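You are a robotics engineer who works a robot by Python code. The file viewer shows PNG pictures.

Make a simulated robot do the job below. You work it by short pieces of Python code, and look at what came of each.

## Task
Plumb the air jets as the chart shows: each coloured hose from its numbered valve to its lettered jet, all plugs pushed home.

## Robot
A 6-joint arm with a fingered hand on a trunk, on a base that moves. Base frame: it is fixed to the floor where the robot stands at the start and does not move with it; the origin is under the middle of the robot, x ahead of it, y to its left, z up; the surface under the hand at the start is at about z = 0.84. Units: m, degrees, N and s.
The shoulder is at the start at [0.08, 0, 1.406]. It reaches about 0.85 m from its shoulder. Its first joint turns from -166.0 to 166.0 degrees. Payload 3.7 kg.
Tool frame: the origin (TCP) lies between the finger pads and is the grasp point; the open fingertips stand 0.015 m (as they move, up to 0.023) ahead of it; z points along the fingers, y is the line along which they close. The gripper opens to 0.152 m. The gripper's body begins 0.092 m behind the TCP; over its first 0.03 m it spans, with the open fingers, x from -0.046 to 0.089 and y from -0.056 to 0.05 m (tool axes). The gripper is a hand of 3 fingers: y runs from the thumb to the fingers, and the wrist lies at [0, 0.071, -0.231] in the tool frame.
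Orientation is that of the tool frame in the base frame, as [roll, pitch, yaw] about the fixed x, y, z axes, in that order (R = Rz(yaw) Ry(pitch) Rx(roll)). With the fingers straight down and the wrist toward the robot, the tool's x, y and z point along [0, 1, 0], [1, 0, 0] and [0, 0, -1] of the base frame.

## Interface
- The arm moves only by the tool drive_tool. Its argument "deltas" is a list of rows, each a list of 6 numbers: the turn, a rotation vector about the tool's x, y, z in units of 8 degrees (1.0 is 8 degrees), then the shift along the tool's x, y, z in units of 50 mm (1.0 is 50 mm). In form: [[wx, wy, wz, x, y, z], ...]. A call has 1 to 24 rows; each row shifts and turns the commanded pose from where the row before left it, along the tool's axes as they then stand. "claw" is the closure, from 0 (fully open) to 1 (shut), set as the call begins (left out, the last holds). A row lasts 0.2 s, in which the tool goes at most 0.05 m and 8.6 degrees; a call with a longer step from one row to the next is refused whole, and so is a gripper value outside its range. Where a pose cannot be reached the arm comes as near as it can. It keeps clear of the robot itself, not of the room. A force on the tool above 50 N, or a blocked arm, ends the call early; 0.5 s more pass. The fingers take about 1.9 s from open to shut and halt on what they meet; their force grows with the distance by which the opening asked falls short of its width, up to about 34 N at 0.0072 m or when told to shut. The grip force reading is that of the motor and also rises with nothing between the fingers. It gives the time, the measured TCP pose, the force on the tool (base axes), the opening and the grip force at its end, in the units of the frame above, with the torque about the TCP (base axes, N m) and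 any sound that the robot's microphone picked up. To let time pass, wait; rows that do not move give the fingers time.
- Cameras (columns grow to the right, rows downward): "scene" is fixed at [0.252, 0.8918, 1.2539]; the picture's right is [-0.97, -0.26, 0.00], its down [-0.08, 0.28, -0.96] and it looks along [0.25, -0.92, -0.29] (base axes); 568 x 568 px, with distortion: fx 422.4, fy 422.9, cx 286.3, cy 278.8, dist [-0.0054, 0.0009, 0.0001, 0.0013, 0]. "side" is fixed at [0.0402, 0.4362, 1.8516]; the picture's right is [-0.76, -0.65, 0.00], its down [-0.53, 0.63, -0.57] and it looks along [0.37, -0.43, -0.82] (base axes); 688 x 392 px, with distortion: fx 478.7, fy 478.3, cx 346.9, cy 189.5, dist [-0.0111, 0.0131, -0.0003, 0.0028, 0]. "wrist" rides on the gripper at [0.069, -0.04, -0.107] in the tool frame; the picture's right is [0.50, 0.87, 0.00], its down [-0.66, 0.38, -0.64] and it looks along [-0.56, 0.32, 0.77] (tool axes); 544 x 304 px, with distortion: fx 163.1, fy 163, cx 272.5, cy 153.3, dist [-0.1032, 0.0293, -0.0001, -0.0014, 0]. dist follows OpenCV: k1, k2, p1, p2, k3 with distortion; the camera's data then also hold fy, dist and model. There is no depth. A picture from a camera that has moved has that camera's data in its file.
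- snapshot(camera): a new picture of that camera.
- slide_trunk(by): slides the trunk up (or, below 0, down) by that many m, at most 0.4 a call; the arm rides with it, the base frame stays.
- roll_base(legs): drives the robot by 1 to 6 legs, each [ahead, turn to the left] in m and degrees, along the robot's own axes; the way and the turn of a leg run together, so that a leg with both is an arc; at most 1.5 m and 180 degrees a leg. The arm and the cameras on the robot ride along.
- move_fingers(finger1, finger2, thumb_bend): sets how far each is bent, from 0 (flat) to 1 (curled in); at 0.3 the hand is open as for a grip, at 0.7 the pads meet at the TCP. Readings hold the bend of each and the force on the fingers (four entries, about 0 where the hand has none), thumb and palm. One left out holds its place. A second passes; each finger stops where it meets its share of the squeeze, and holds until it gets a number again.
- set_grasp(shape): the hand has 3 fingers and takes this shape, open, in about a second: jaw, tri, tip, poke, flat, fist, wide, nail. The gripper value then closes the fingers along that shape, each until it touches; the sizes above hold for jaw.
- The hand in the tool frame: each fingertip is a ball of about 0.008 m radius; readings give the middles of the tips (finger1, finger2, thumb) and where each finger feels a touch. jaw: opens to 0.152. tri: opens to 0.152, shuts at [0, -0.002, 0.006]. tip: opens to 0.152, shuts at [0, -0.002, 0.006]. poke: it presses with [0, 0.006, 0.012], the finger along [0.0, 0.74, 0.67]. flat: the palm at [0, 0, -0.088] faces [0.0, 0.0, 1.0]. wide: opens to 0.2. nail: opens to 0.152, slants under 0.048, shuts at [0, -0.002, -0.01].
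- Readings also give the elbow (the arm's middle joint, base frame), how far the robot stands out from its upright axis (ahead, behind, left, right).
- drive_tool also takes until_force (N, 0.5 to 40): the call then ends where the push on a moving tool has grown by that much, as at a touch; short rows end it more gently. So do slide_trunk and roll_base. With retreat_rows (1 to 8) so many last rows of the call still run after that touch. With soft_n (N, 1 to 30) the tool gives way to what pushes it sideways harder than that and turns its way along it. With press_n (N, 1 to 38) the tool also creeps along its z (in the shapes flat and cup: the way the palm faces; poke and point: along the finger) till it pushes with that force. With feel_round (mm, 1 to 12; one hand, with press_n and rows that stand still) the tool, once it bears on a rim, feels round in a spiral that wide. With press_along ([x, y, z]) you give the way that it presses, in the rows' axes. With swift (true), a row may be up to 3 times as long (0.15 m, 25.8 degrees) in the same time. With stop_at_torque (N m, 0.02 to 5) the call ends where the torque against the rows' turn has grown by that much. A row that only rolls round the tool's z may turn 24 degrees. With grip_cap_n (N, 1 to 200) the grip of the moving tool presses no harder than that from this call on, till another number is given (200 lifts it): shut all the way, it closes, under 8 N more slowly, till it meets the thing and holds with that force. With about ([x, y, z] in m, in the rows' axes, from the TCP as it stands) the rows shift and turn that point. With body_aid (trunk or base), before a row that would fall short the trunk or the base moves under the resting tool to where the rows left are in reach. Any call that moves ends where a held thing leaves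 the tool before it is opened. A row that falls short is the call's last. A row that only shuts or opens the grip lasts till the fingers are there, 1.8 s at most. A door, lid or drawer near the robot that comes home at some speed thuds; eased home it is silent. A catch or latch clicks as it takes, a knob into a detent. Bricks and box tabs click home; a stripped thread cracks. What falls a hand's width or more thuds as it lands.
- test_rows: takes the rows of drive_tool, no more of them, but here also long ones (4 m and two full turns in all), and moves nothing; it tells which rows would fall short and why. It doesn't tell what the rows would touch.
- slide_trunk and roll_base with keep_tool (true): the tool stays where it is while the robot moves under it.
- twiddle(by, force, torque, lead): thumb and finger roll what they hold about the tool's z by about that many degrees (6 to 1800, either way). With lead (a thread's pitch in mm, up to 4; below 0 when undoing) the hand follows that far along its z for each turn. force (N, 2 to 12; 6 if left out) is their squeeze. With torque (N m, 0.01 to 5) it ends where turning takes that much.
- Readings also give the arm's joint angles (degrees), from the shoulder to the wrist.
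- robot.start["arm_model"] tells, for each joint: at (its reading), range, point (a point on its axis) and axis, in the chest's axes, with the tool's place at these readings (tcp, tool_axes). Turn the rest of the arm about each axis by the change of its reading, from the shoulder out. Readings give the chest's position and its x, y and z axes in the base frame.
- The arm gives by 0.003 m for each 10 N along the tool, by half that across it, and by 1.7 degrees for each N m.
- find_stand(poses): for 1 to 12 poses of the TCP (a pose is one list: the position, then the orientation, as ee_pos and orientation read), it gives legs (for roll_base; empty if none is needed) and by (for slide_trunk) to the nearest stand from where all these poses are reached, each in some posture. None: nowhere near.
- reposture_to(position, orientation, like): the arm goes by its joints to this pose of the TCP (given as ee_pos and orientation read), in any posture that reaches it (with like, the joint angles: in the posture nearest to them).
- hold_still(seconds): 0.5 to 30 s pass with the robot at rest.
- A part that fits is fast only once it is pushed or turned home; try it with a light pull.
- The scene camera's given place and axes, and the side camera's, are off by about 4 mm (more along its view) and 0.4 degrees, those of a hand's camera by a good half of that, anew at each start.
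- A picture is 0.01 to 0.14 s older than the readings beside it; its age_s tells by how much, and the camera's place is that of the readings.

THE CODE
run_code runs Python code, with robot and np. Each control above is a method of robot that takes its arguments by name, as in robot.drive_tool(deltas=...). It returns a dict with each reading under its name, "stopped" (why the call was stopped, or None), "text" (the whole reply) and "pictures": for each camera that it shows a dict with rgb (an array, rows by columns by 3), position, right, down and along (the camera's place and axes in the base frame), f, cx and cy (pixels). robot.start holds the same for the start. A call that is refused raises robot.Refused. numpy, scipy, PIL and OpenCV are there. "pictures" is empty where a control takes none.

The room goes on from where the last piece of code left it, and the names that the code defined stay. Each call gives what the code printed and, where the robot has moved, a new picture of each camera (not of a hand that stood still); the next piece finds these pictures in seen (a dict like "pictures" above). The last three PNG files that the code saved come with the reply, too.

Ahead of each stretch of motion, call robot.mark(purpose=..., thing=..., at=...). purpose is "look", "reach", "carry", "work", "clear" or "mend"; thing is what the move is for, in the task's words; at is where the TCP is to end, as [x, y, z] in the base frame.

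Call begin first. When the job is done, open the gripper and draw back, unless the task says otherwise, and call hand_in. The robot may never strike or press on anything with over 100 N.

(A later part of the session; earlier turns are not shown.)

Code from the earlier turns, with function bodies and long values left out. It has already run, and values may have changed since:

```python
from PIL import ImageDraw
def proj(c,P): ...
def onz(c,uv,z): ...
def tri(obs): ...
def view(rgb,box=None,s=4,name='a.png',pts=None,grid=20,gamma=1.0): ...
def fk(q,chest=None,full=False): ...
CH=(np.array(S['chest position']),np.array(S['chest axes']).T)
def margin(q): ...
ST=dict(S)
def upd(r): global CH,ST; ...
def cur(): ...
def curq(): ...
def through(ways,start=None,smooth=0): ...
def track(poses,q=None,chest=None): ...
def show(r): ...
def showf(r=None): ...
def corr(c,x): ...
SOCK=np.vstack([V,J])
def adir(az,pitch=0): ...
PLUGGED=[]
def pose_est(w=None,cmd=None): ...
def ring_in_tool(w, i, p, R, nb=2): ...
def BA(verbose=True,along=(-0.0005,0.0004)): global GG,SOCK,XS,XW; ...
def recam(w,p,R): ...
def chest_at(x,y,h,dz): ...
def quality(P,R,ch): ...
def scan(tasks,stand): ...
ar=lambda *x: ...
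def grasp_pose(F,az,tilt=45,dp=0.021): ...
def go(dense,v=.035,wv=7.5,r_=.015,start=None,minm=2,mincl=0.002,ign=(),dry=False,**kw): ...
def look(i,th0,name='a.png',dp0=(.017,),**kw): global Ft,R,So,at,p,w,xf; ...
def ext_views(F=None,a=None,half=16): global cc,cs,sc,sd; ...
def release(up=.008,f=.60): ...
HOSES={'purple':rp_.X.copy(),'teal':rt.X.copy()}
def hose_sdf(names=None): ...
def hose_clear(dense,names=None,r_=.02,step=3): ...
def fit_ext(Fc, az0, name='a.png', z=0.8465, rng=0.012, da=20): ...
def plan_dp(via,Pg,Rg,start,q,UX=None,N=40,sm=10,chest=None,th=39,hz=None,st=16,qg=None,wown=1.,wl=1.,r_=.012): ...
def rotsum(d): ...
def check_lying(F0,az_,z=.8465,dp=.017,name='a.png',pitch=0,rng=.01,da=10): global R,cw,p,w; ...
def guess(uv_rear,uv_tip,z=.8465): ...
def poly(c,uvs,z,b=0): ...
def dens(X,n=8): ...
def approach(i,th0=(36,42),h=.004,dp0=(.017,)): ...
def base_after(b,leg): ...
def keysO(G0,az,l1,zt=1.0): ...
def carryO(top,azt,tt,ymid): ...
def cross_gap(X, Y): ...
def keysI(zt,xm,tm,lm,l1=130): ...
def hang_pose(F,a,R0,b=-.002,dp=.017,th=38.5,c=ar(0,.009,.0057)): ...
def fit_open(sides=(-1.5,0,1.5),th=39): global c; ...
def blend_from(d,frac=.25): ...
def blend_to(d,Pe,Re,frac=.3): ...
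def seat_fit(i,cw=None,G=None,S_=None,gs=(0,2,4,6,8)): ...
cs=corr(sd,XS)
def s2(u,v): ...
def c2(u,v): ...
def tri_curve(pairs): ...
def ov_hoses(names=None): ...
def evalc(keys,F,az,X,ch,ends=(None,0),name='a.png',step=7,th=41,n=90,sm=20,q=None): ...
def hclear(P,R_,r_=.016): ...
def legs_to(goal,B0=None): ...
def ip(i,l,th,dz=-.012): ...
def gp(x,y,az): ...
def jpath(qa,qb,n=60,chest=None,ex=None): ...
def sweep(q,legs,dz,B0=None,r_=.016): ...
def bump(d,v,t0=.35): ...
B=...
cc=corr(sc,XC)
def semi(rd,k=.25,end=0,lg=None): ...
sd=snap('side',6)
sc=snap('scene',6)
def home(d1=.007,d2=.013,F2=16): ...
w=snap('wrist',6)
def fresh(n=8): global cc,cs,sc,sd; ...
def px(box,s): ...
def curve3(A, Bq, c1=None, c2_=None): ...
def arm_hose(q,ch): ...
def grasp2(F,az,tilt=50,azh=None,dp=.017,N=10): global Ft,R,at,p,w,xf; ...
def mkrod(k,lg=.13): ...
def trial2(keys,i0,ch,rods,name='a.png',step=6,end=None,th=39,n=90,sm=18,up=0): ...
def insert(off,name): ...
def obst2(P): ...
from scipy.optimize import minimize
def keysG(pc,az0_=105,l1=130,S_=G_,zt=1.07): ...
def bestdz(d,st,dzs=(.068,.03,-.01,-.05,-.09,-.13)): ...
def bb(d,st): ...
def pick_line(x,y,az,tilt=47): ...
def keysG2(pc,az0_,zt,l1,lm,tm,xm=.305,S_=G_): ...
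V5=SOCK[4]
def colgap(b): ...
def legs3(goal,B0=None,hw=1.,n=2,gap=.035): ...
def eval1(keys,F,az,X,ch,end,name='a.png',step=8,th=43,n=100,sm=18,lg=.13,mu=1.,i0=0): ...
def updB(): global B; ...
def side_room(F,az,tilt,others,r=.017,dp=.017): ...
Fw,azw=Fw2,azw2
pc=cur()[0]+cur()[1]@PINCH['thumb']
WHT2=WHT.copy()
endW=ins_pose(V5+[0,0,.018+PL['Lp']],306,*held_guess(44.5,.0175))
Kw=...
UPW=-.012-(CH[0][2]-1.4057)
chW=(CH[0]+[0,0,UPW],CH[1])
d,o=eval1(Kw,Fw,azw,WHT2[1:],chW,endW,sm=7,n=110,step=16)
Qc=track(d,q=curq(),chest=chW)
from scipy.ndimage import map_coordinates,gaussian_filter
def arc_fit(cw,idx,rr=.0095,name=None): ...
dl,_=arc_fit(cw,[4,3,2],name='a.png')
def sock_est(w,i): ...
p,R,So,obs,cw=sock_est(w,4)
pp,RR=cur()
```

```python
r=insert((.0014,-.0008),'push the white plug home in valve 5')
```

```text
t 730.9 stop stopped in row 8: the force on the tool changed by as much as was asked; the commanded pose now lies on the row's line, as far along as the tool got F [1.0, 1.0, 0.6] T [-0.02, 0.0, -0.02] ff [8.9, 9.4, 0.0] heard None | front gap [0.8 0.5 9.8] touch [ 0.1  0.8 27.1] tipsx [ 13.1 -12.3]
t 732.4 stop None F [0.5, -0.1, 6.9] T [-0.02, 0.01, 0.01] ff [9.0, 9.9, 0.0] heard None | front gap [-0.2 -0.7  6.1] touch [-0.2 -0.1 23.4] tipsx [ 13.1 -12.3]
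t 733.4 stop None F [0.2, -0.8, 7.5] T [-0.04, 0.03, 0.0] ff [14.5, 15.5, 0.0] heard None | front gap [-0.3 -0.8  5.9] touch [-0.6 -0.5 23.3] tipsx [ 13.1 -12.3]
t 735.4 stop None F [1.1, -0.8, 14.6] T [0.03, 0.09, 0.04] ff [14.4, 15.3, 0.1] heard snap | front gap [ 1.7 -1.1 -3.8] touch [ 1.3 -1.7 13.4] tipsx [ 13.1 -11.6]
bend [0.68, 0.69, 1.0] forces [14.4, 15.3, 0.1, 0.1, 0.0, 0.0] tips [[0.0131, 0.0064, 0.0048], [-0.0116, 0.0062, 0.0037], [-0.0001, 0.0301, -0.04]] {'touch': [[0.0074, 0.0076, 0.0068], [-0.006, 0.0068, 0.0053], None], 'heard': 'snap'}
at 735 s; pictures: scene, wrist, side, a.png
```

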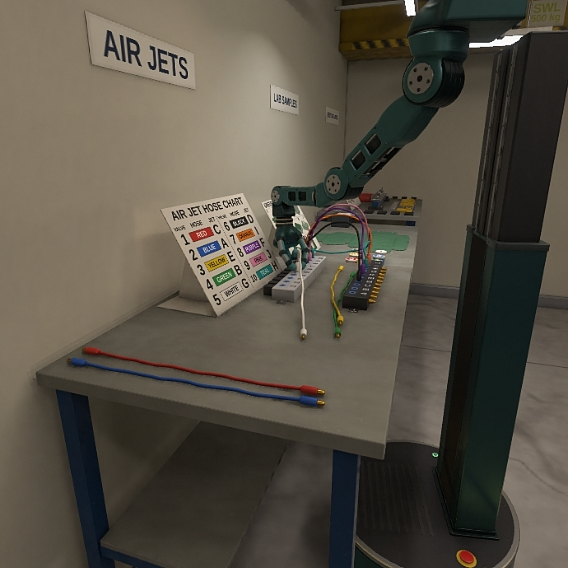

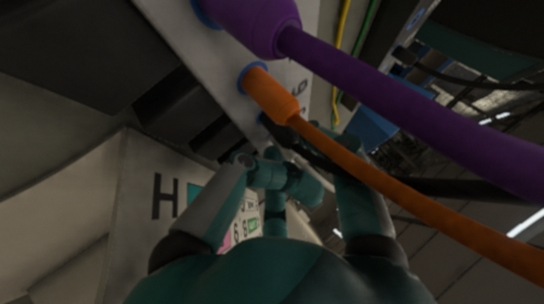

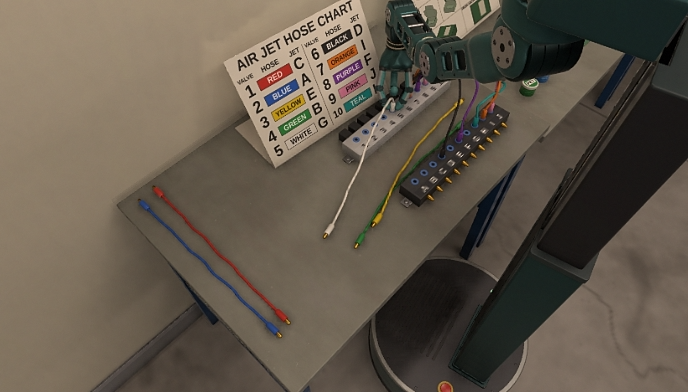

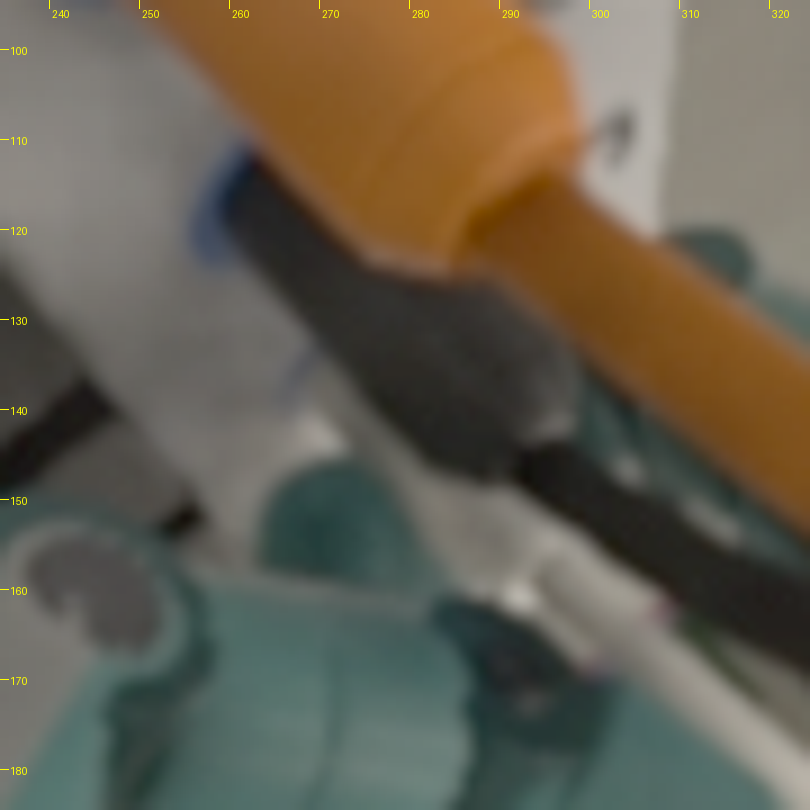

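```python
PLUGGED.append(4); fresh(10)
view(sd['rgb'],(310,80,480,260),s=6,name='a.png',grid=10,gamma=.8); view(sc['rgb'],(280,230,370,350),s=9,name='b.png',grid=10,gamma=.8)
```

```text
at 735 s; pictures: a.png, b.png
```

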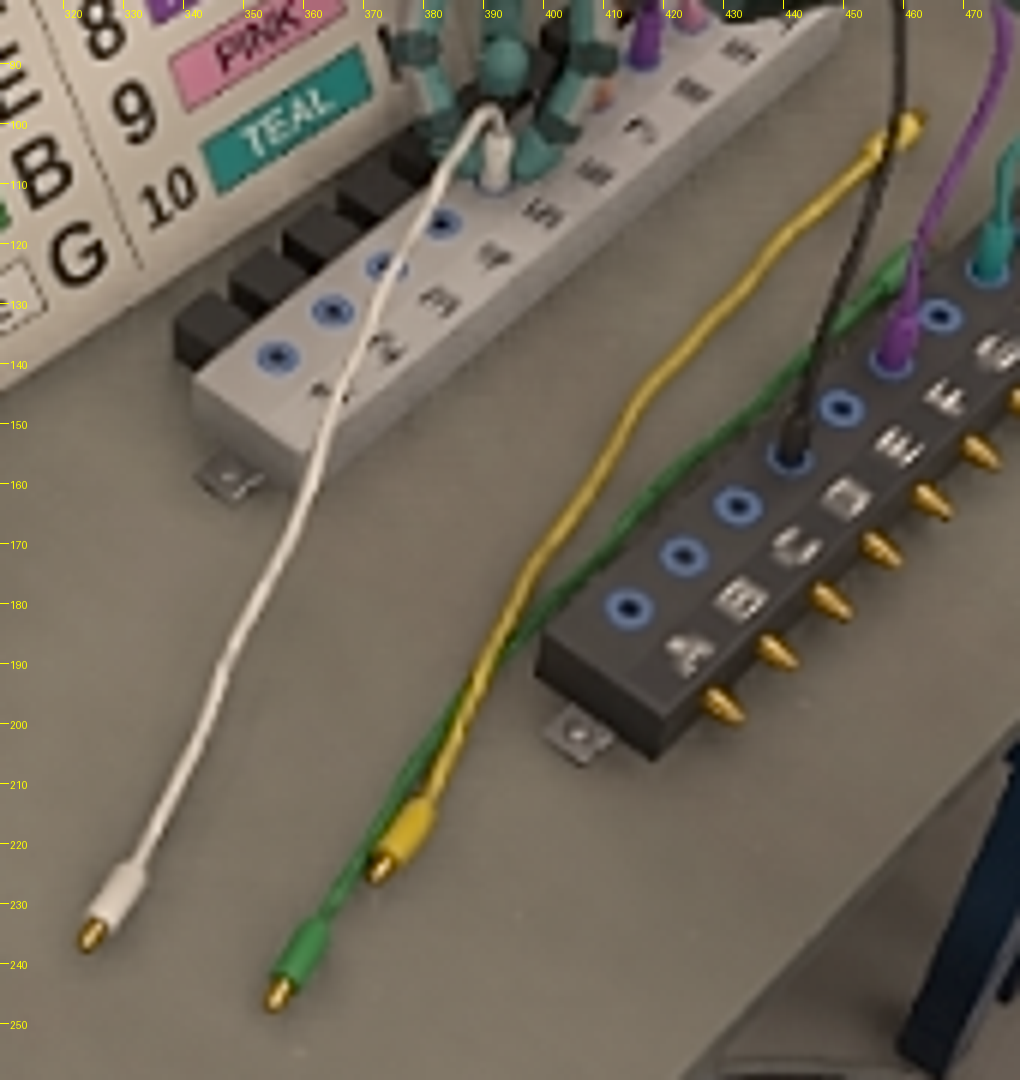

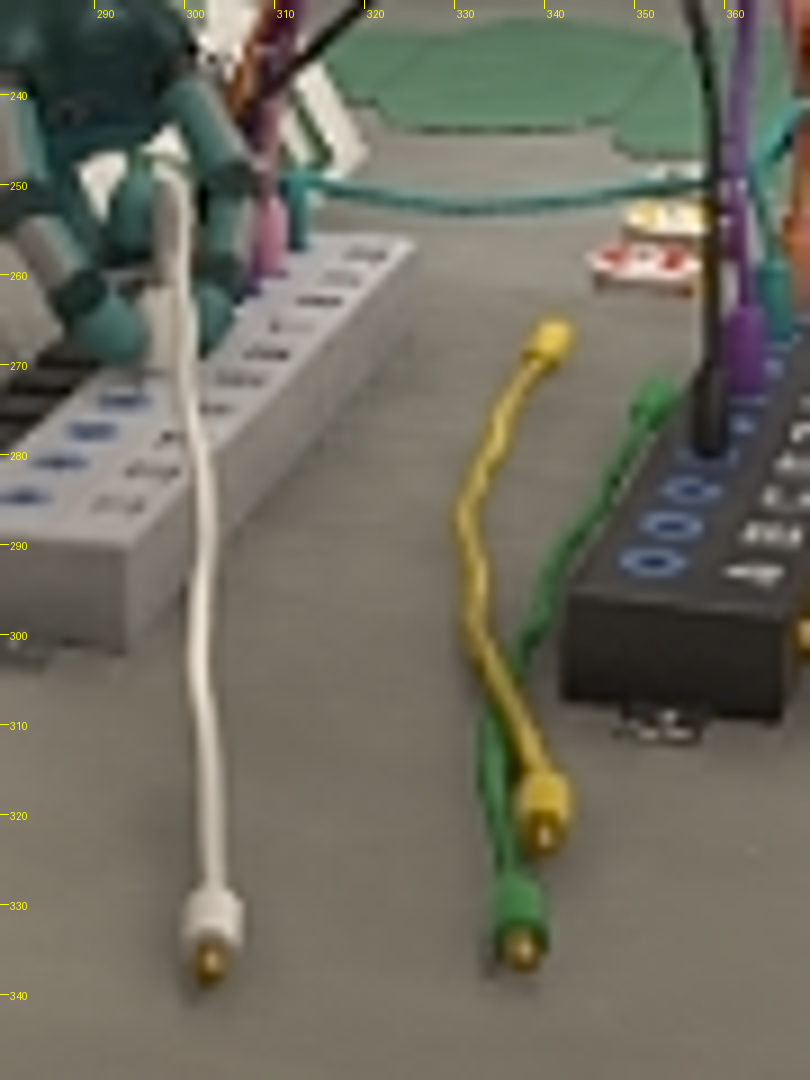

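```python
fa=px((310,80),6); fb=px((280,230),9)
Fwt,azwt=fit_ext(*guess(fa(137,866),fa(84,950)),name='a.png')
Fg,azg=fit_ext(*guess(fa(320,922),fa(271,1008)),name='b.png')
Fy,azy=fit_ext(*guess(fa(424,802),fa(372,880)),name='c.png')
A=[fa(*u) for u in [(137,866),(195,750),(232,650),(290,535),(330,420),(372,315),(420,210),(465,135)]]
Bq=[fb(*u) for u in [(212,900),(210,780),(198,660),(206,540),(200,450),(186,370),(184,260),(175,175),(163,170)]]
XW_=curve3(A,Bq); print(np.round(XW_,3))
GRN=poly(cs,[fa(*u) for u in [(271,1008),(320,922),(385,815),(470,690),(520,635),(590,570),(660,485),(770,395),(850,315),(875,290),(915,240)]],.843)+[.002,.005,0]
YEL=poly(cs,[fa(*u) for u in [(372,880),(424,802),(475,690),(535,565),(590,490),(640,400),(720,315),(785,235),(868,165),(925,118)]],.844)+[.002,.005,0]
print(np.round(GRN,3),np.round(YEL,3))
```

```text
[0.4439 0.0304 0.8465] 98.7 0.76
[0.3707 0.0045 0.8465] 100.7 0.79
[ 0.3759 -0.0674  0.8465] 97.1 0.89
[[ 0.452  0.     0.842]
 [ 0.466 -0.053  0.851]
 [ 0.477 -0.09   0.871]
 [ 0.487 -0.138  0.893]
 [ 0.501 -0.181  0.917]
 [ 0.514 -0.223  0.936]
 [ 0.527 -0.27   0.953]
 [ 0.539 -0.317  0.953]]
[[ 0.371  0.02   0.843]
 [ 0.38  -0.022  0.843]
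 [ 0.392 -0.078  0.843]
 [ 0.403 -0.149  0.843]
 [ 0.404 -0.185  0.843]
 [ 0.402 -0.232  0.843]
 [ 0.406 -0.29   0.843]
 [ 0.398 -0.364  0.843]
 [ 0.397 -0.428  0.843]
 [ 0.397 -0.448  0.843]
 [ 0.4   -0.487  0.843]] [[ 0.376 -0.05   0.844]
 [ 0.383 -0.093  0.844]
 [ 0.401 -0.15   0.844]
 [ 0.421 -0.218  0.844]
 [ 0.427 -0.267  0.844]
 [ 0.441 -0.323  0.844]
 [ 0.442 -0.388  0.844]
 [ 0.448 -0.449  0.844]
 [ 0.443 -0.513  0.844]
 [ 0.439 -0.557  0.844]]
at 735 s; pictures: a.png, b.png, c.png
```

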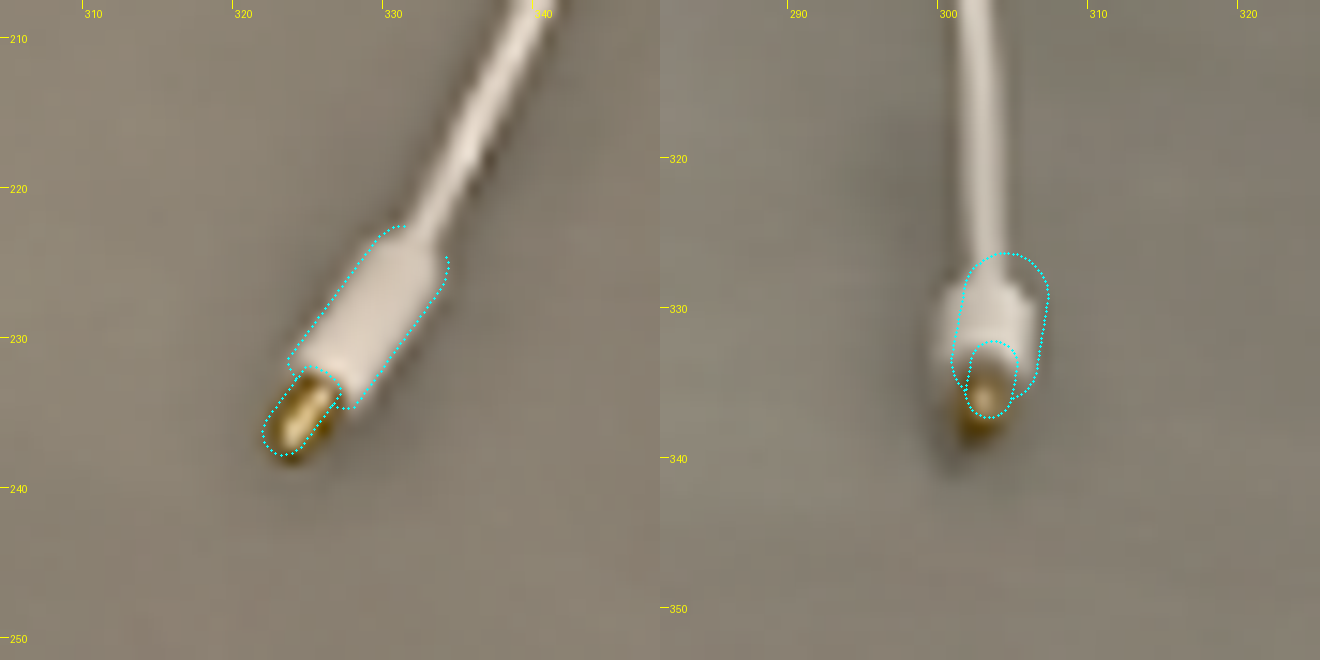

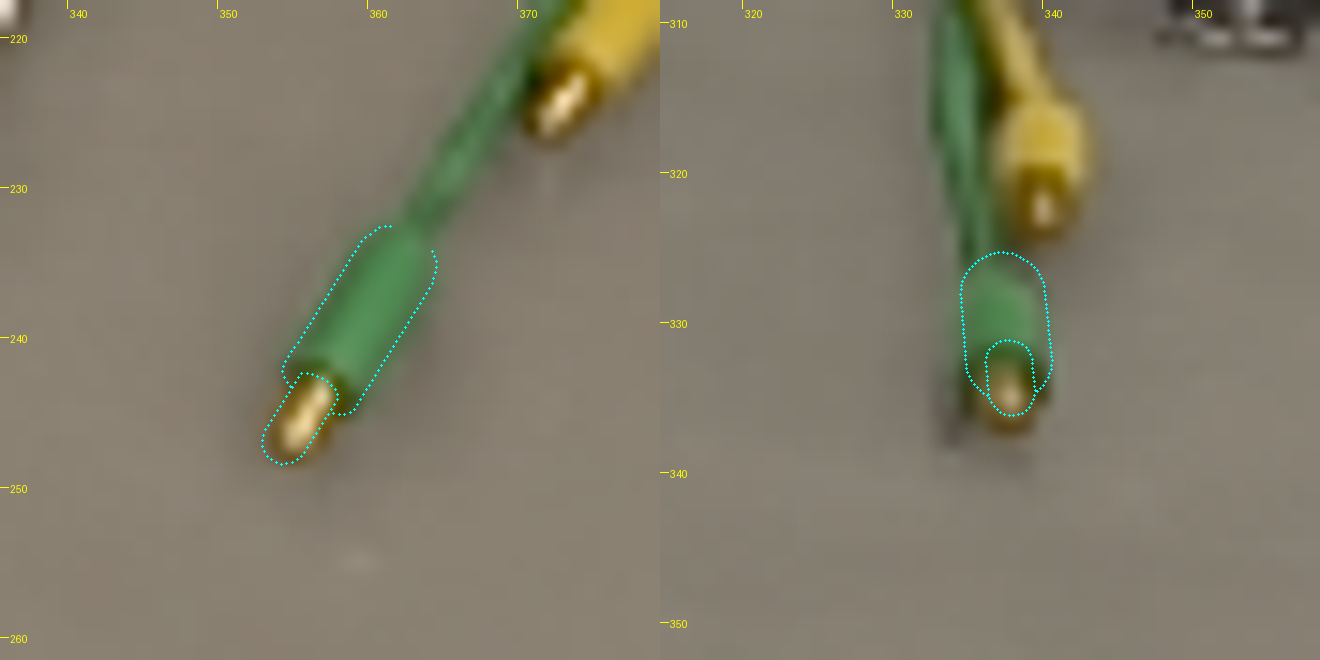

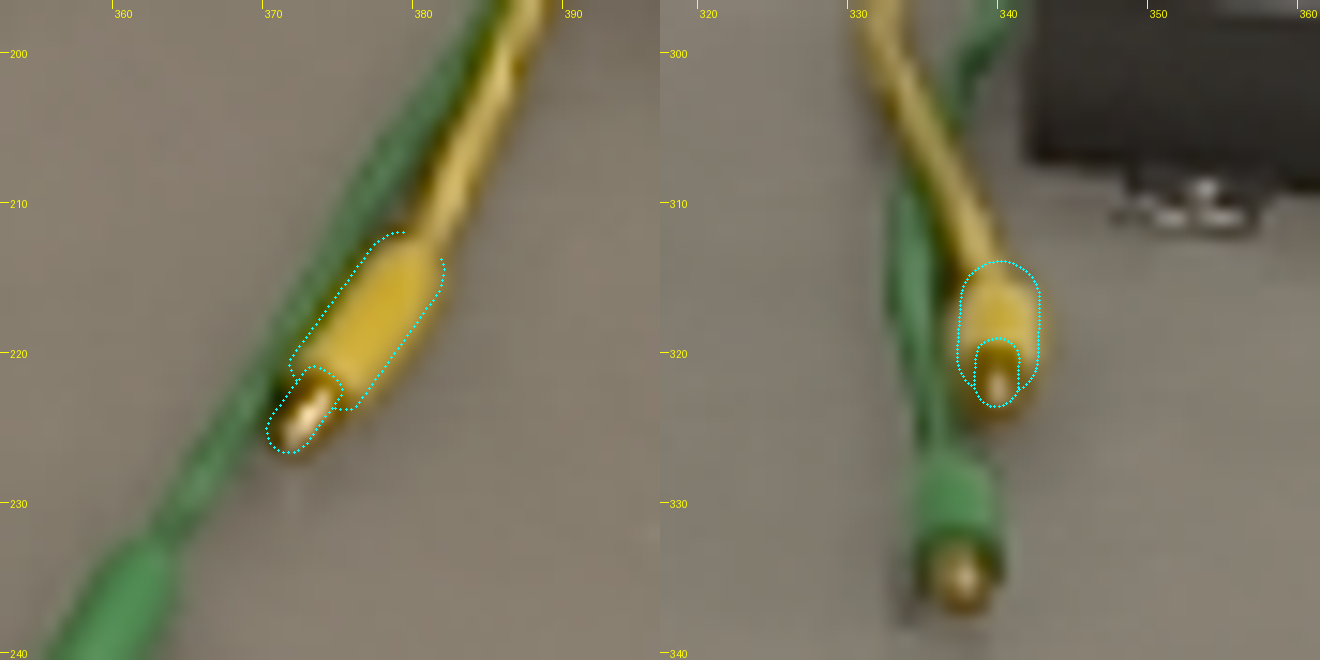

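```python
Fwt=Fwt+[.002,.004,0]; Fg=Fg+[.001,.004,0]; Fy=Fy+[.001,.004,0]
def gpt(x,y,az,t=48): return grasp_pose(ar(x,y,.8465),az,t,.017)
for st in [(.12,-.025,15),(.15,-.04,15),(.10,-.06,15),(.08,0.,15)]:
    print(st); scan([('grnR -97',)+gpt(.47,-.17,-97),('grnR -105',)+gpt(.47,-.16,-105),('yelR -80',)+gpt(.39,-.16,-80),('V3 303',)+ip(2,303,46,-.011),('V3 303 h',)+ip(2,303,44,.04),('V1 306',)+ip(0,306,46,-.011)],st)
# table leg
print(np.round(onz(cc,(345,462),.80),3), [np.round(tri([(cs,a),(cc,b)])[0],3) for a,b in [((474,258),(379,466))]])
view(sc['rgb'],(300,400,460,568),s=5,name='a.png',gamma=.6)
```

```text
(0.12, -0.025, 15)
  grnR -97               dz -0.15..+0.07 best 10 at +0.07 [   2.   18.   31.  -75. -103.  -46.]
  grnR -105              -- 1 [   3.   15.   49.  -75. -113.  -61.]
  yelR -80               dz -0.01..+0.07 best 12 at +0.07 [ -12.  -11.   67.  -79. -103.  -55.]
  V3 303                 dz -0.22..-0.19 best 6 at -0.19 [  58.   63.   34.    2. -103. -165.]
  V3 303 h               dz -0.15..-0.08 best 6 at -0.15 [  57.   61.   43.    1. -108. -165.]
  V1 306                 dz -0.15..-0.05 best 10 at -0.12 [  51.   48.   50.    2. -104. -162.]
(0.15, -0.04, 15)
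  grnR -97               dz +0.02..+0.07 best 7 at +0.07 [  -2.   10.   43.  -73. -108.  -50.]
  grnR -105              dz +0.07..+0.07 best 4 at +0.07 [  -1.   21.   25.  -66. -110.  -41.]
  yelR -80               dz +0.07..+0.07 best 4 at +0.07 [ -22.  -13.   70.  -73. -111.  -52.]
  V3 303                 dz -0.15..-0.08 best 5 at -0.15 [  59.   52.   51.    1. -109. -166.]
  V3 303 h               dz -0.08..-0.01 best 5 at -0.08 [  58.   49.   53.    1. -106. -166.]
  V1 306                 dz -0.08..-0.01 best 9 at -0.08 [  52.   40.   60.    2. -105. -162.]
(0.1, -0.06, 15)
  grnR -97               dz +0.02..+0.02 best 3 at +0.02 [  -3.   14.   51.  -77. -111.  -62.]
  grnR -105              -- -25 [  -2.   34.  119. -118. -106. -156.]
  yelR -80               dz -0.01..+0.07 best 7 at +0.07 [ -18.   -5.   62.  -75. -108.  -54.]
  V3 303                 dz -0.19..-0.15 best 10 at -0.15 [  54.   60.   33.    2.  -99. -162.]
  V3 303 h               dz -0.15..-0.08 best 10 at -0.08 [  53.   57.   35.    1.  -97. -161.]
  V1 306                 dz -0.15..-0.05 best 14 at -0.08 [  47.   48.   43.    2.  -97. -158.]
(0.08, 0.0, 15)
  grnR -97               dz -0.15..+0.02 best 13 at +0.02 [   8.   16.   48.  -82. -102.  -63.]
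  grnR -105              dz -0.15..+0.02 best 7 at +0.02 [   8.   25.   31.  -76. -107.  -54.]
  yelR -80               dz -0.19..+0.07 best 21 at +0.07 [ -0.  -6.  63. -86. -93. -57.]
  V3 303                 -- -99 
  V3 303 h               -- -99 
  V1 306                 dz -0.22..-0.19 best 8 at -0.22 [  51.   66.   35.    2. -107. -161.]
[0.305 0.359 0.8  ] [array([ 0.246, -0.669, -0.072])]
at 735 s; pictures: a.png
```

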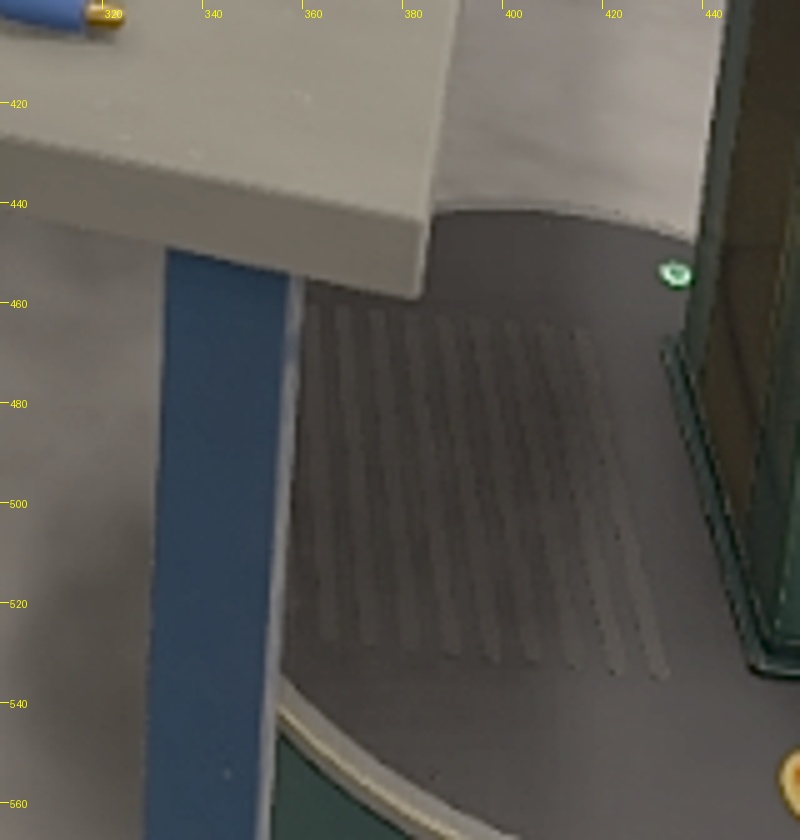

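```python
legs=[[-.19,0]]; S3=base_after(B,legs[0]); print(S3)
scan([('tail',)+gpt(*Fwt[:2],99,49),('grn',)+gpt(*Fg[:2],101,49),('grn end',)+gpt(.53,.32,80,45),('yel end',)+gpt(.31,.33,100,45)],S3)
HOSES['white']=dens(np.vstack([XW_,[[.548,-.35,.94]],V5+[0,0,.035],V5]),3); hzf=hose_sdf()
r=release(.005,.645)
DZ3=-.135; chS=chest_at(*S3,DZ3); Pg,Rg=grasp_pose(Fwt,99,49.5,.017); qt=quality(Pg+[0,0,.021],Rg,chS)[1]; print(np.round(qt),arm_hose(qt,chS),arm_hose(quality(Pg,Rg,chS)[1],chS),hclear(Pg,Rg))
Pt,Rt=fk(qt,None,True)[:2]; print(Pt)
p,R=cur(); p1=p+[.004,-.002,.022]; p2=p+[.03,-.005,.055]; p3=p+[.045,.015,.085]
pre=through([(p1,R),(p2,R)],smooth=3); qs=track(pre)[-1]; print(np.round(qs),[hclear(*x)[:2] for x in pre[::3]])
dd,Q=plan_dp([ar(.61,-.33,1.0),ar(.61,-.2,1.04),ar(.62,-.04,1.03)],Pt,Rt,(p2,R),qs,None,N=32,qg=qt,hz=hzf,r_=.018)
d=pre+dd[1:]; print(rotsum(d),hose_clear(d,r_=.018,step=8)); print(np.round(Q[::4]))
print(go(d,v=.048,wv=8.3,dry=True,r_=.018,ign=('plugs',)) is not None,sweep(qt,legs,CH[0][2]-1.4057))
```

```text
(np.float64(-0.05782695989376899), np.float64(-0.22959616900526972), 7.833546351793835)
  tail                   dz -0.15..-0.08 best 18 at -0.08 [  6.  34.  41.  87. -96.  75.]
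  grn                    dz -0.15..-0.01 best 14 at -0.01 [   9.   24.   42.   84. -101.   65.]
  grn end                dz -0.33..-0.22 best 21 at -0.26 [-26.  55.  41.  78. -48. 103.]
  yel end                dz -0.22..-0.05 best 40 at -0.12 [-37.  30.  60.  84. -56.  93.]
t 736.1 stop None F [1.9, -1.0, 3.4] T [0.0, 0.04, -0.01] ff [15.6, 15.7, 0.0] heard None | front gap [ 1.2 -0.7 -2.4] touch [ 0.8 -1.1 15.8] tipsx [ 13.1 -11.6]
bend [0.64, 0.64, 1.0] forces [0.0, 0.0, 0.0, 0.0, 0.0, 0.0] tips [[0.0181, 0.0097, 0.0062], [-0.0175, 0.0102, 0.0062], [-0.0001, 0.0301, -0.04]] {}
[  6.  30.  64.  90. -97.  94.] 0.004 -0.012 (-0.015, 39, {'table': -0.002})
[0.6357 0.0425 0.9999]
[  40.   45.   48.    2.  -98. -158.] [(0.001, 37), (-0.001, 0), (-0.005, 6), (-0.009, 6), (0.002, 6)]
dp cost 37.5
267.6339352960873 [(0.001, 13), (-0.004, 2), (0.003, 2), (0.013, 2), (0.004, 13), (0.015, 13), (0.0, 13), (0.007, 12), (0.017, 12), (0.037, 12), (0.063, 12), (0.077, 11), (0.092, 11), (0.109, 19), (0.114, 18), (0.113, 18), (0.106, 16), (0.097, 16), (0.09, 16), (0.088, 16), (0.091, 16), (0.098, 16), (0.102, 16)]
[[  40.   45.   48.    2.  -98. -158.]
 [  41.   27.   93.    7. -108. -132.]
 [  41.   11.  117.   13. -106.  -94.]
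 [  34.    1.  128.   18. -107.  -52.]
 [  21.   -4.  133.   25. -108.   -7.]
 [  11.    0.  131.   38. -108.   36.]
 [   8.   10.  120.   57. -108.   71.]
 [   7.   21.   94.   77. -103.   90.]]
rows 35 margin 6.9 step 15.7 q3min 50 {'valve': (0.029, 0, 0), 'chart': (0.0305, 1, 12), 'plugs': (-0.0013, 0, 0)} qend [  6.  30.  64.  90. -97.  94.]
True ({'table': 0.14, 'chart': 0.067, 'hoses': 0.089}, array([-0.059, -0.23 ,  7.834]), [[0.64, 0.04, 1.0], [0.57, 0.03, 1.0], [0.5, 0.02, 1.0], [0.45, 0.02, 1.0]])
at 737 s; pictures: scene, wrist, side
```

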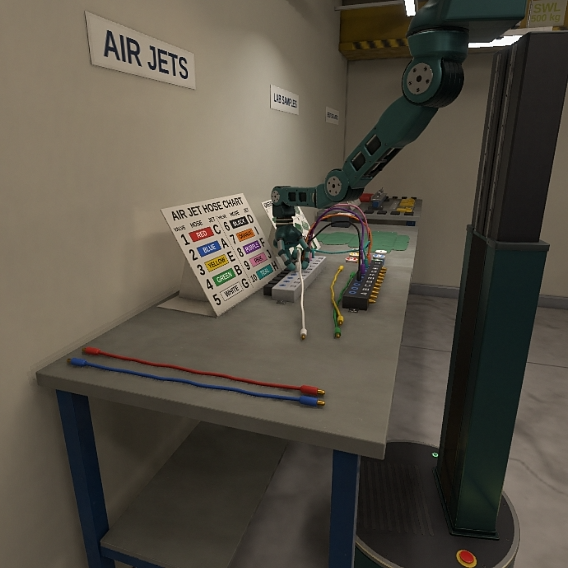

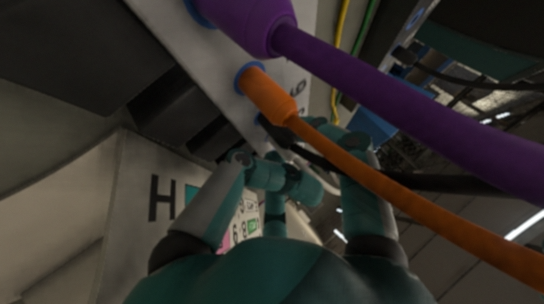

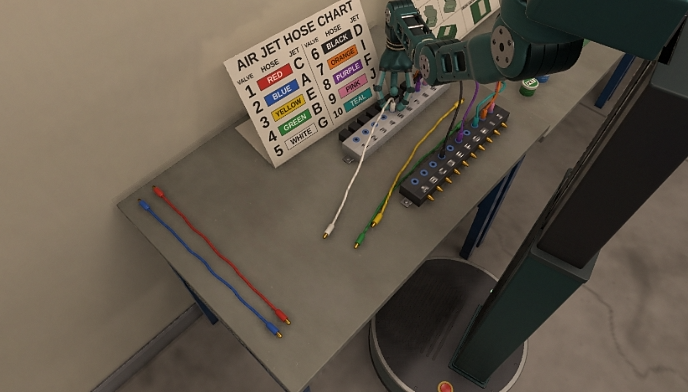

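```python
DZ3=-.125; chS=chest_at(*S3,DZ3); Pg,Rg=grasp_pose(Fwt,99,47,.017); qt=quality(Pg+[0,0,.021],Rg,chS)[1]; print(np.round(qt),np.round(quality(Pg,Rg,chS)[1]),hclear(Pg,Rg))
Pt,Rt=fk(qt,None,True)[:2]
p1=p+[.004,.0,.022]; p2=p+[.033,.008,.05]
pre=through([(p1,R),(p2,R)],smooth=3); qs=track(pre)[-1]; print(np.round(qs),[hclear(*x)[:2] for x in pre[::3]])
hz2=lambda P:np.minimum(hzf(P)*2-.05,hzf(P))
dd,Q=plan_dp([ar(.615,-.31,.98),ar(.62,-.2,1.03),ar(.62,-.04,1.03)],Pt,Rt,(p2,R),qs,None,N=32,qg=qt,hz=hz2,r_=.018)
d=pre+dd[1:]; print(rotsum(d),hose_clear(d,r_=.018,step=8)); print(np.round(Q[::4]))
print(go(d,v=.048,wv=8.3,dry=True,r_=.018,ign=('plugs',)) is not None,sweep(qt,legs,CH[0][2]-1.4057))
```

```text
[  5.  29.  64.  87. -96.  94.] [  5.  30.  59.  87. -96.  89.] (-0.007, 39, {'table': -0.002})
[  38.   44.   49.    2.  -98. -156.] [(0.001, 37), (-0.002, 0), (-0.005, 7), (-0.007, 7), (0.004, 7)]
dp cost 47.8
278.74925994491844 [(0.001, 13), (-0.011, 2), (0.013, 2), (0.027, 1), (0.033, 16), (0.037, 16), (0.025, 13), (0.017, 13), (0.032, 13), (0.064, 13), (0.066, 13), (0.072, 11), (0.077, 11), (0.089, 11), (0.105, 19), (0.11, 18), (0.111, 18), (0.103, 16), (0.095, 16), (0.091, 16), (0.093, 16), (0.1, 16), (0.104, 16)]
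[[  38.   44.   49.    2.  -98. -156.]
 [  30.   31.   86.   -7. -108. -143.]
 [  26.   19.  112.   -7. -108. -122.]
 [  27.    9.  125.    4. -108.  -86.]
 [  22.    1.  128.   17. -108.  -41.]
 [  13.   -1.  128.   33. -108.    7.]
 [   7.    7.  121.   54. -108.   52.]
 [   6.   20.   95.   74. -104.   82.]]
rows 36 margin 7.0 step 15.6 q3min 51 {'valve': (0.0291, 0, 0), 'chart': (0.0254, 1, 12), 'plugs': (-0.0025, 0, 0)} qend [  5.  29.  64.  87. -96.  94.]
True ({'table': 0.13, 'chart': 0.068, 'hoses': 0.092}, array([-0.059, -0.23 ,  7.834]), [[0.64, 0.04, 0.99], [0.57, 0.03, 0.99], [0.5, 0.02, 0.99], [0.45, 0.02, 0.99]])
at 737 s; pictures: scene, wrist, side
```

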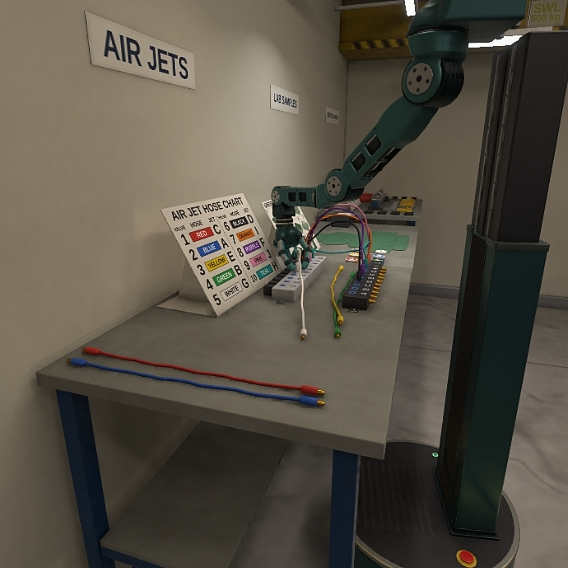

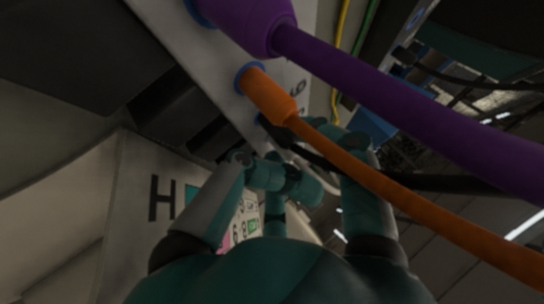

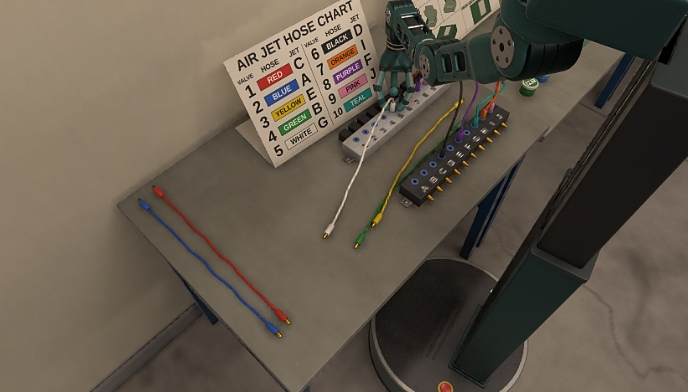

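```python
p1=p+[.003,-.003,.032]; p2=p+[.016,-.002,.062]
pre=through([(p1,R),(p2,R)],smooth=3); qs=track(pre)[-1]; print(np.round(qs),[hclear(*x)[:2] for x in pre[::3]])
dd,Q=plan_dp([ar(.61,-.345,.99),ar(.62,-.2,1.03),ar(.62,-.04,1.03)],Pt,Rt,(p2,R),qs,None,N=32,qg=qt,hz=hz2,r_=.018)
d=pre+dd[1:]; hc=hose_clear(d,r_=.018,step=6); print(rotsum(d),hc[:14])
if rotsum(d)<300 and min(h[0] for h in hc[4:])>0.004:
    robot.mark(purpose='reach',thing='free plug of the white hose',at=[float(v) for v in Pg])
    r=go(d,v=.048,wv=8.3,r_=.018,ign=('plugs',))
    if r and not r['stopped']:
        r=upd(robot.roll_base(legs=legs)); show(r); updB()
        fresh(6); view(sd['rgb'],(310,0,540,260),s=4,name='b.png',gamma=.8); view(sc['rgb'],(260,180,420,350),s=6,name='c.png',gamma=.8)
```

```text
[  40.   42.   57.    2. -104. -158.] [(0.001, 37), (0.001, 0), (0.001, 6), (-0.006, 6), (-0.007, 6)]
dp cost 59.7
302.2615281484804 [(0.001, 13), (0.003, 2), (-0.002, 2), (0.011, 2), (0.027, 2), (0.041, 2), (0.046, 16), (0.049, 16), (0.036, 13), (0.02, 13), (0.019, 13), (0.036, 13), (0.06, 13), (0.069, 13)]
at 737 s; pictures: none, as the robot has not moved
```

```python
best=None
for via in ([ar(.61,-.31,.99),ar(.615,-.2,1.02),ar(.62,-.04,1.02)],[ar(.605,-.33,1.0),ar(.61,-.2,1.02),ar(.62,-.04,1.02)],[ar(.60,-.30,1.0),ar(.60,-.15,1.01)]):
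    dd,Q=plan_dp(via,Pt,Rt,(p2,R),qs,None,N=32,qg=qt,hz=lambda P:hzf(P)-.015,r_=.018)
    d_=pre+dd[1:]; hc=hose_clear(d_,r_=.018,step=6); m=min(h[0] for h in hc[4:]); print(round(rotsum(d_)),m)
    if m>.008 and (best is None or rotsum(d_)<rotsum(best)): best=d_
if best is not None and rotsum(best)<295:
    robot.mark(purpose='reach',thing='free plug of the white hose',at=[float(v) for v in Pg])
    r=go(best,v=.048,wv=8.3,r_=.018,ign=('plugs',))
    if r and not r['stopped']:
        r=upd(robot.roll_base(legs=legs)); show(r); updB()
        fresh(6); view(sd['rgb'],(310,0,540,260),s=4,name='b.png',gamma=.8); view(sc['rgb'],(260,180,420,350),s=6,name='c.png',gamma=.8)
```

```text
dp cost 47.9
279 0.015
dp cost 48.8
290 0.015
dp cost 57.8
294 0.018
rows 37 margin 6.9 step 13.6 q3min 52 {'valve': (0.0294, 0, 0), 'chart': (0.0365, 0, 12), 'plugs': (0.0008, 0, 0)} qend [  5.  29.  64.  87. -96.  94.]
t 745.5 stop None pos [0.6359, 0.0424, 0.9883] rpy [-132.9, 0.1, 9.1] F [0.0, 0.0, 0.3] w 0.0382 ff 0.0 q [5.0, 29.7, 0.0, 63.9, 87.5, -96.4, 93.3] chest [0.1293, -0.2038, 1.3923]
t 747.7 stop None pos [0.4498, 0.0175, 0.9888] rpy [-133.0, -0.1, 9.1] F [-1.0, 0.4, 0.0] w 0.0384 ff 0.0 q [5.0, 29.6, 0.0, 64.1, 87.4, -96.3, 93.3] chest [-0.0579, -0.2299, 1.3916]
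base [-0.058 -0.23   7.938]
at 748 s; pictures: scene, wrist, side, b.png, c.png
```

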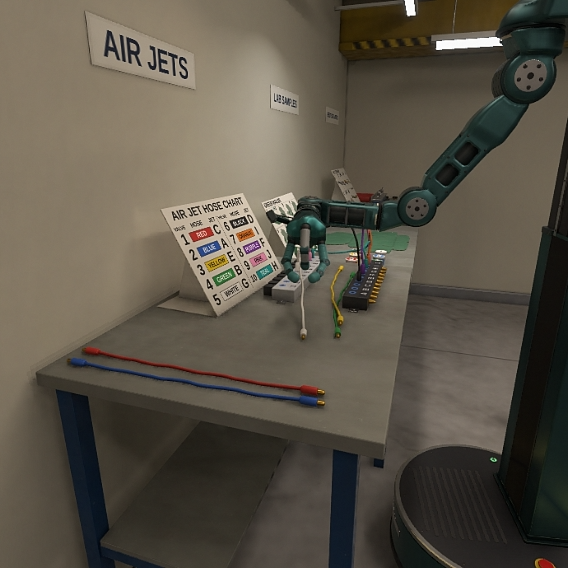

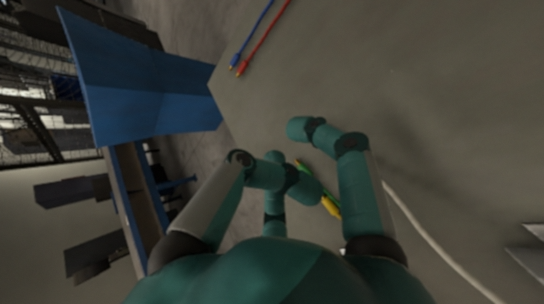

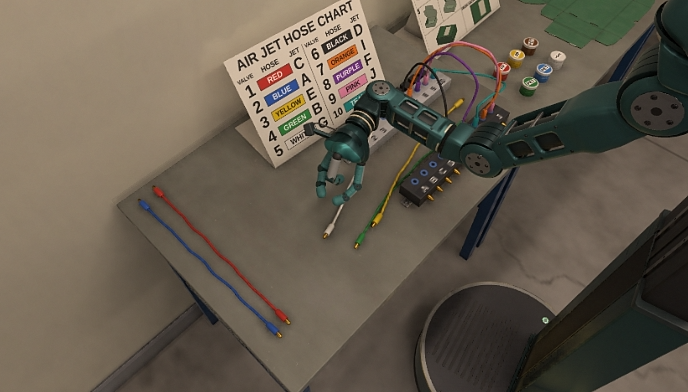

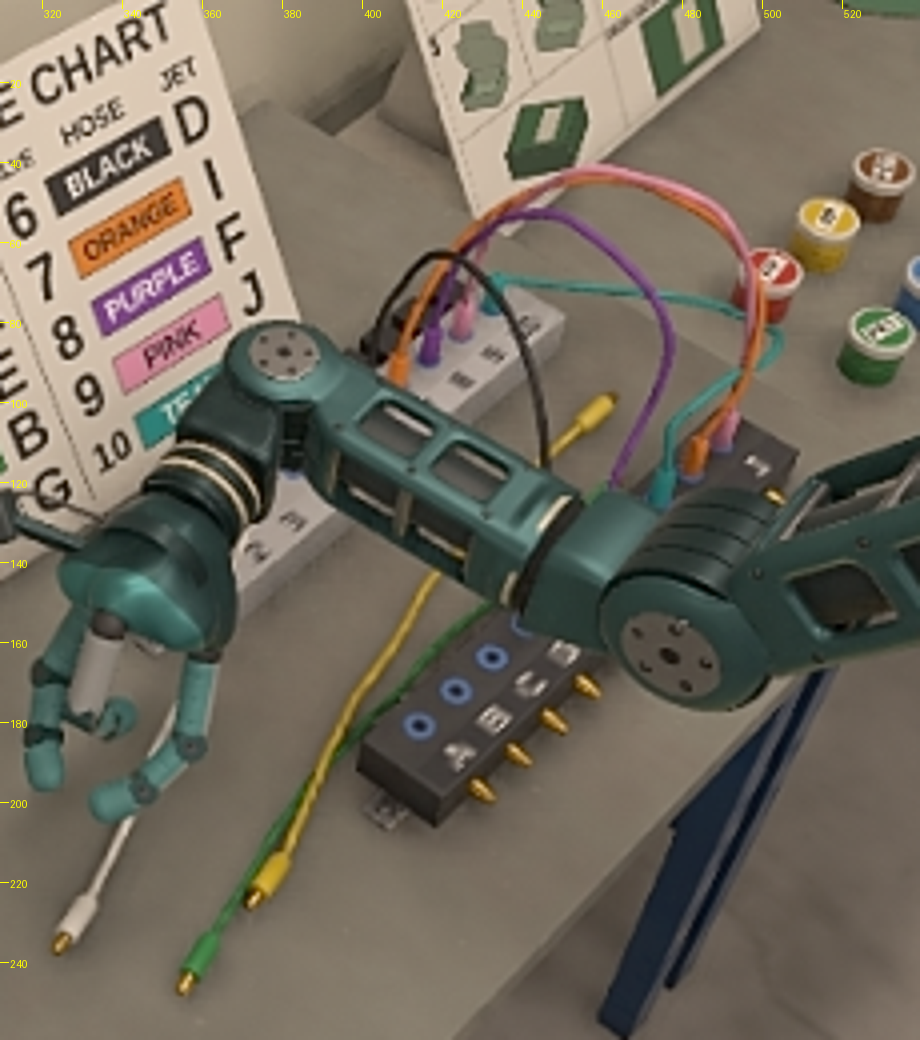

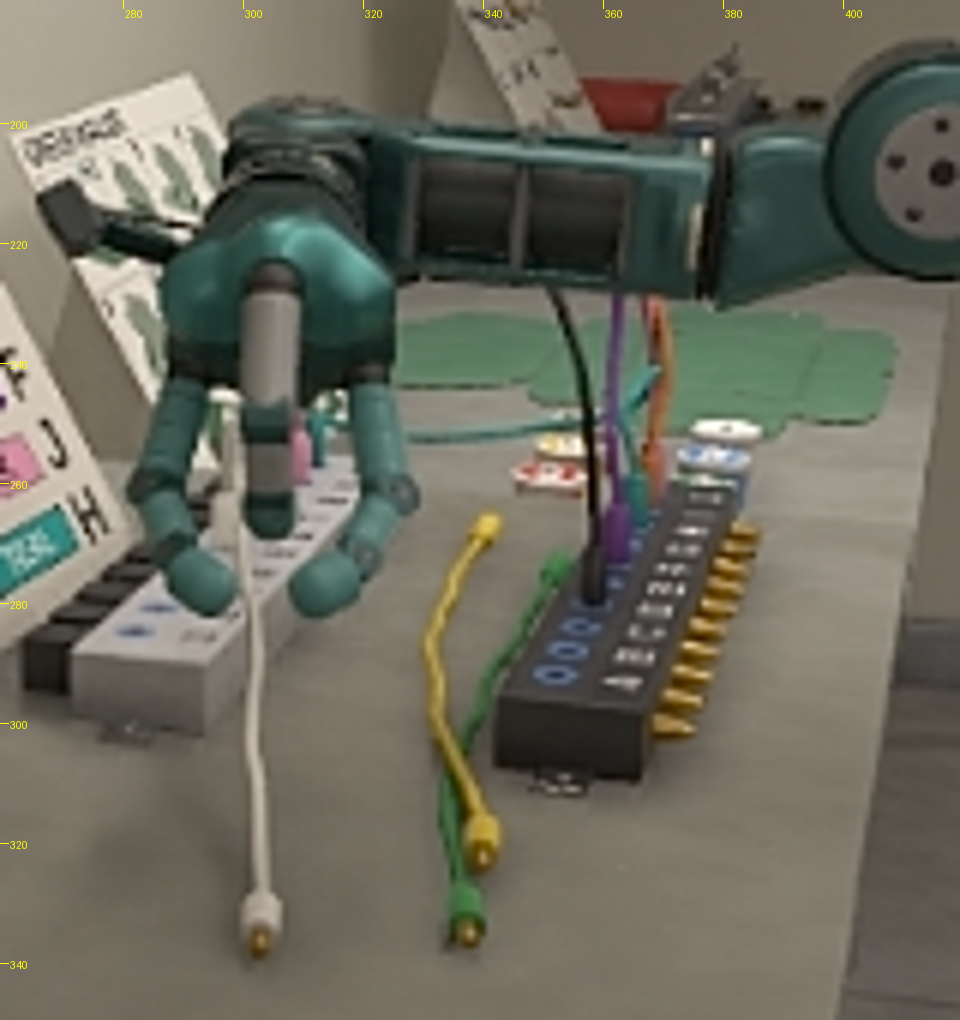

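```python
r=upd(robot.slide_trunk(by=-.108)); show(r)
F2,az2=check_lying(Fwt,99,rng=.004,da=4)
```

```text
t 749.5 stop None pos [0.4484, 0.0188, 0.8825] rpy [-132.9, -0.1, 9.2] F [0.2, 0.1, 0.5] w 0.0382 ff 0.1 q [5.0, 29.6, 0.0, 64.2, 87.5, -96.3, 93.4] chest [-0.0583, -0.2298, 1.2833]
plug [0.4415 0.0398 0.8465] az 101.6 score 0.47 | hand az 99.2; tips behind front 24.8, side -2.8, above axis 24.2 mm
at 750 s; pictures: scene, wrist, side, a.png
```

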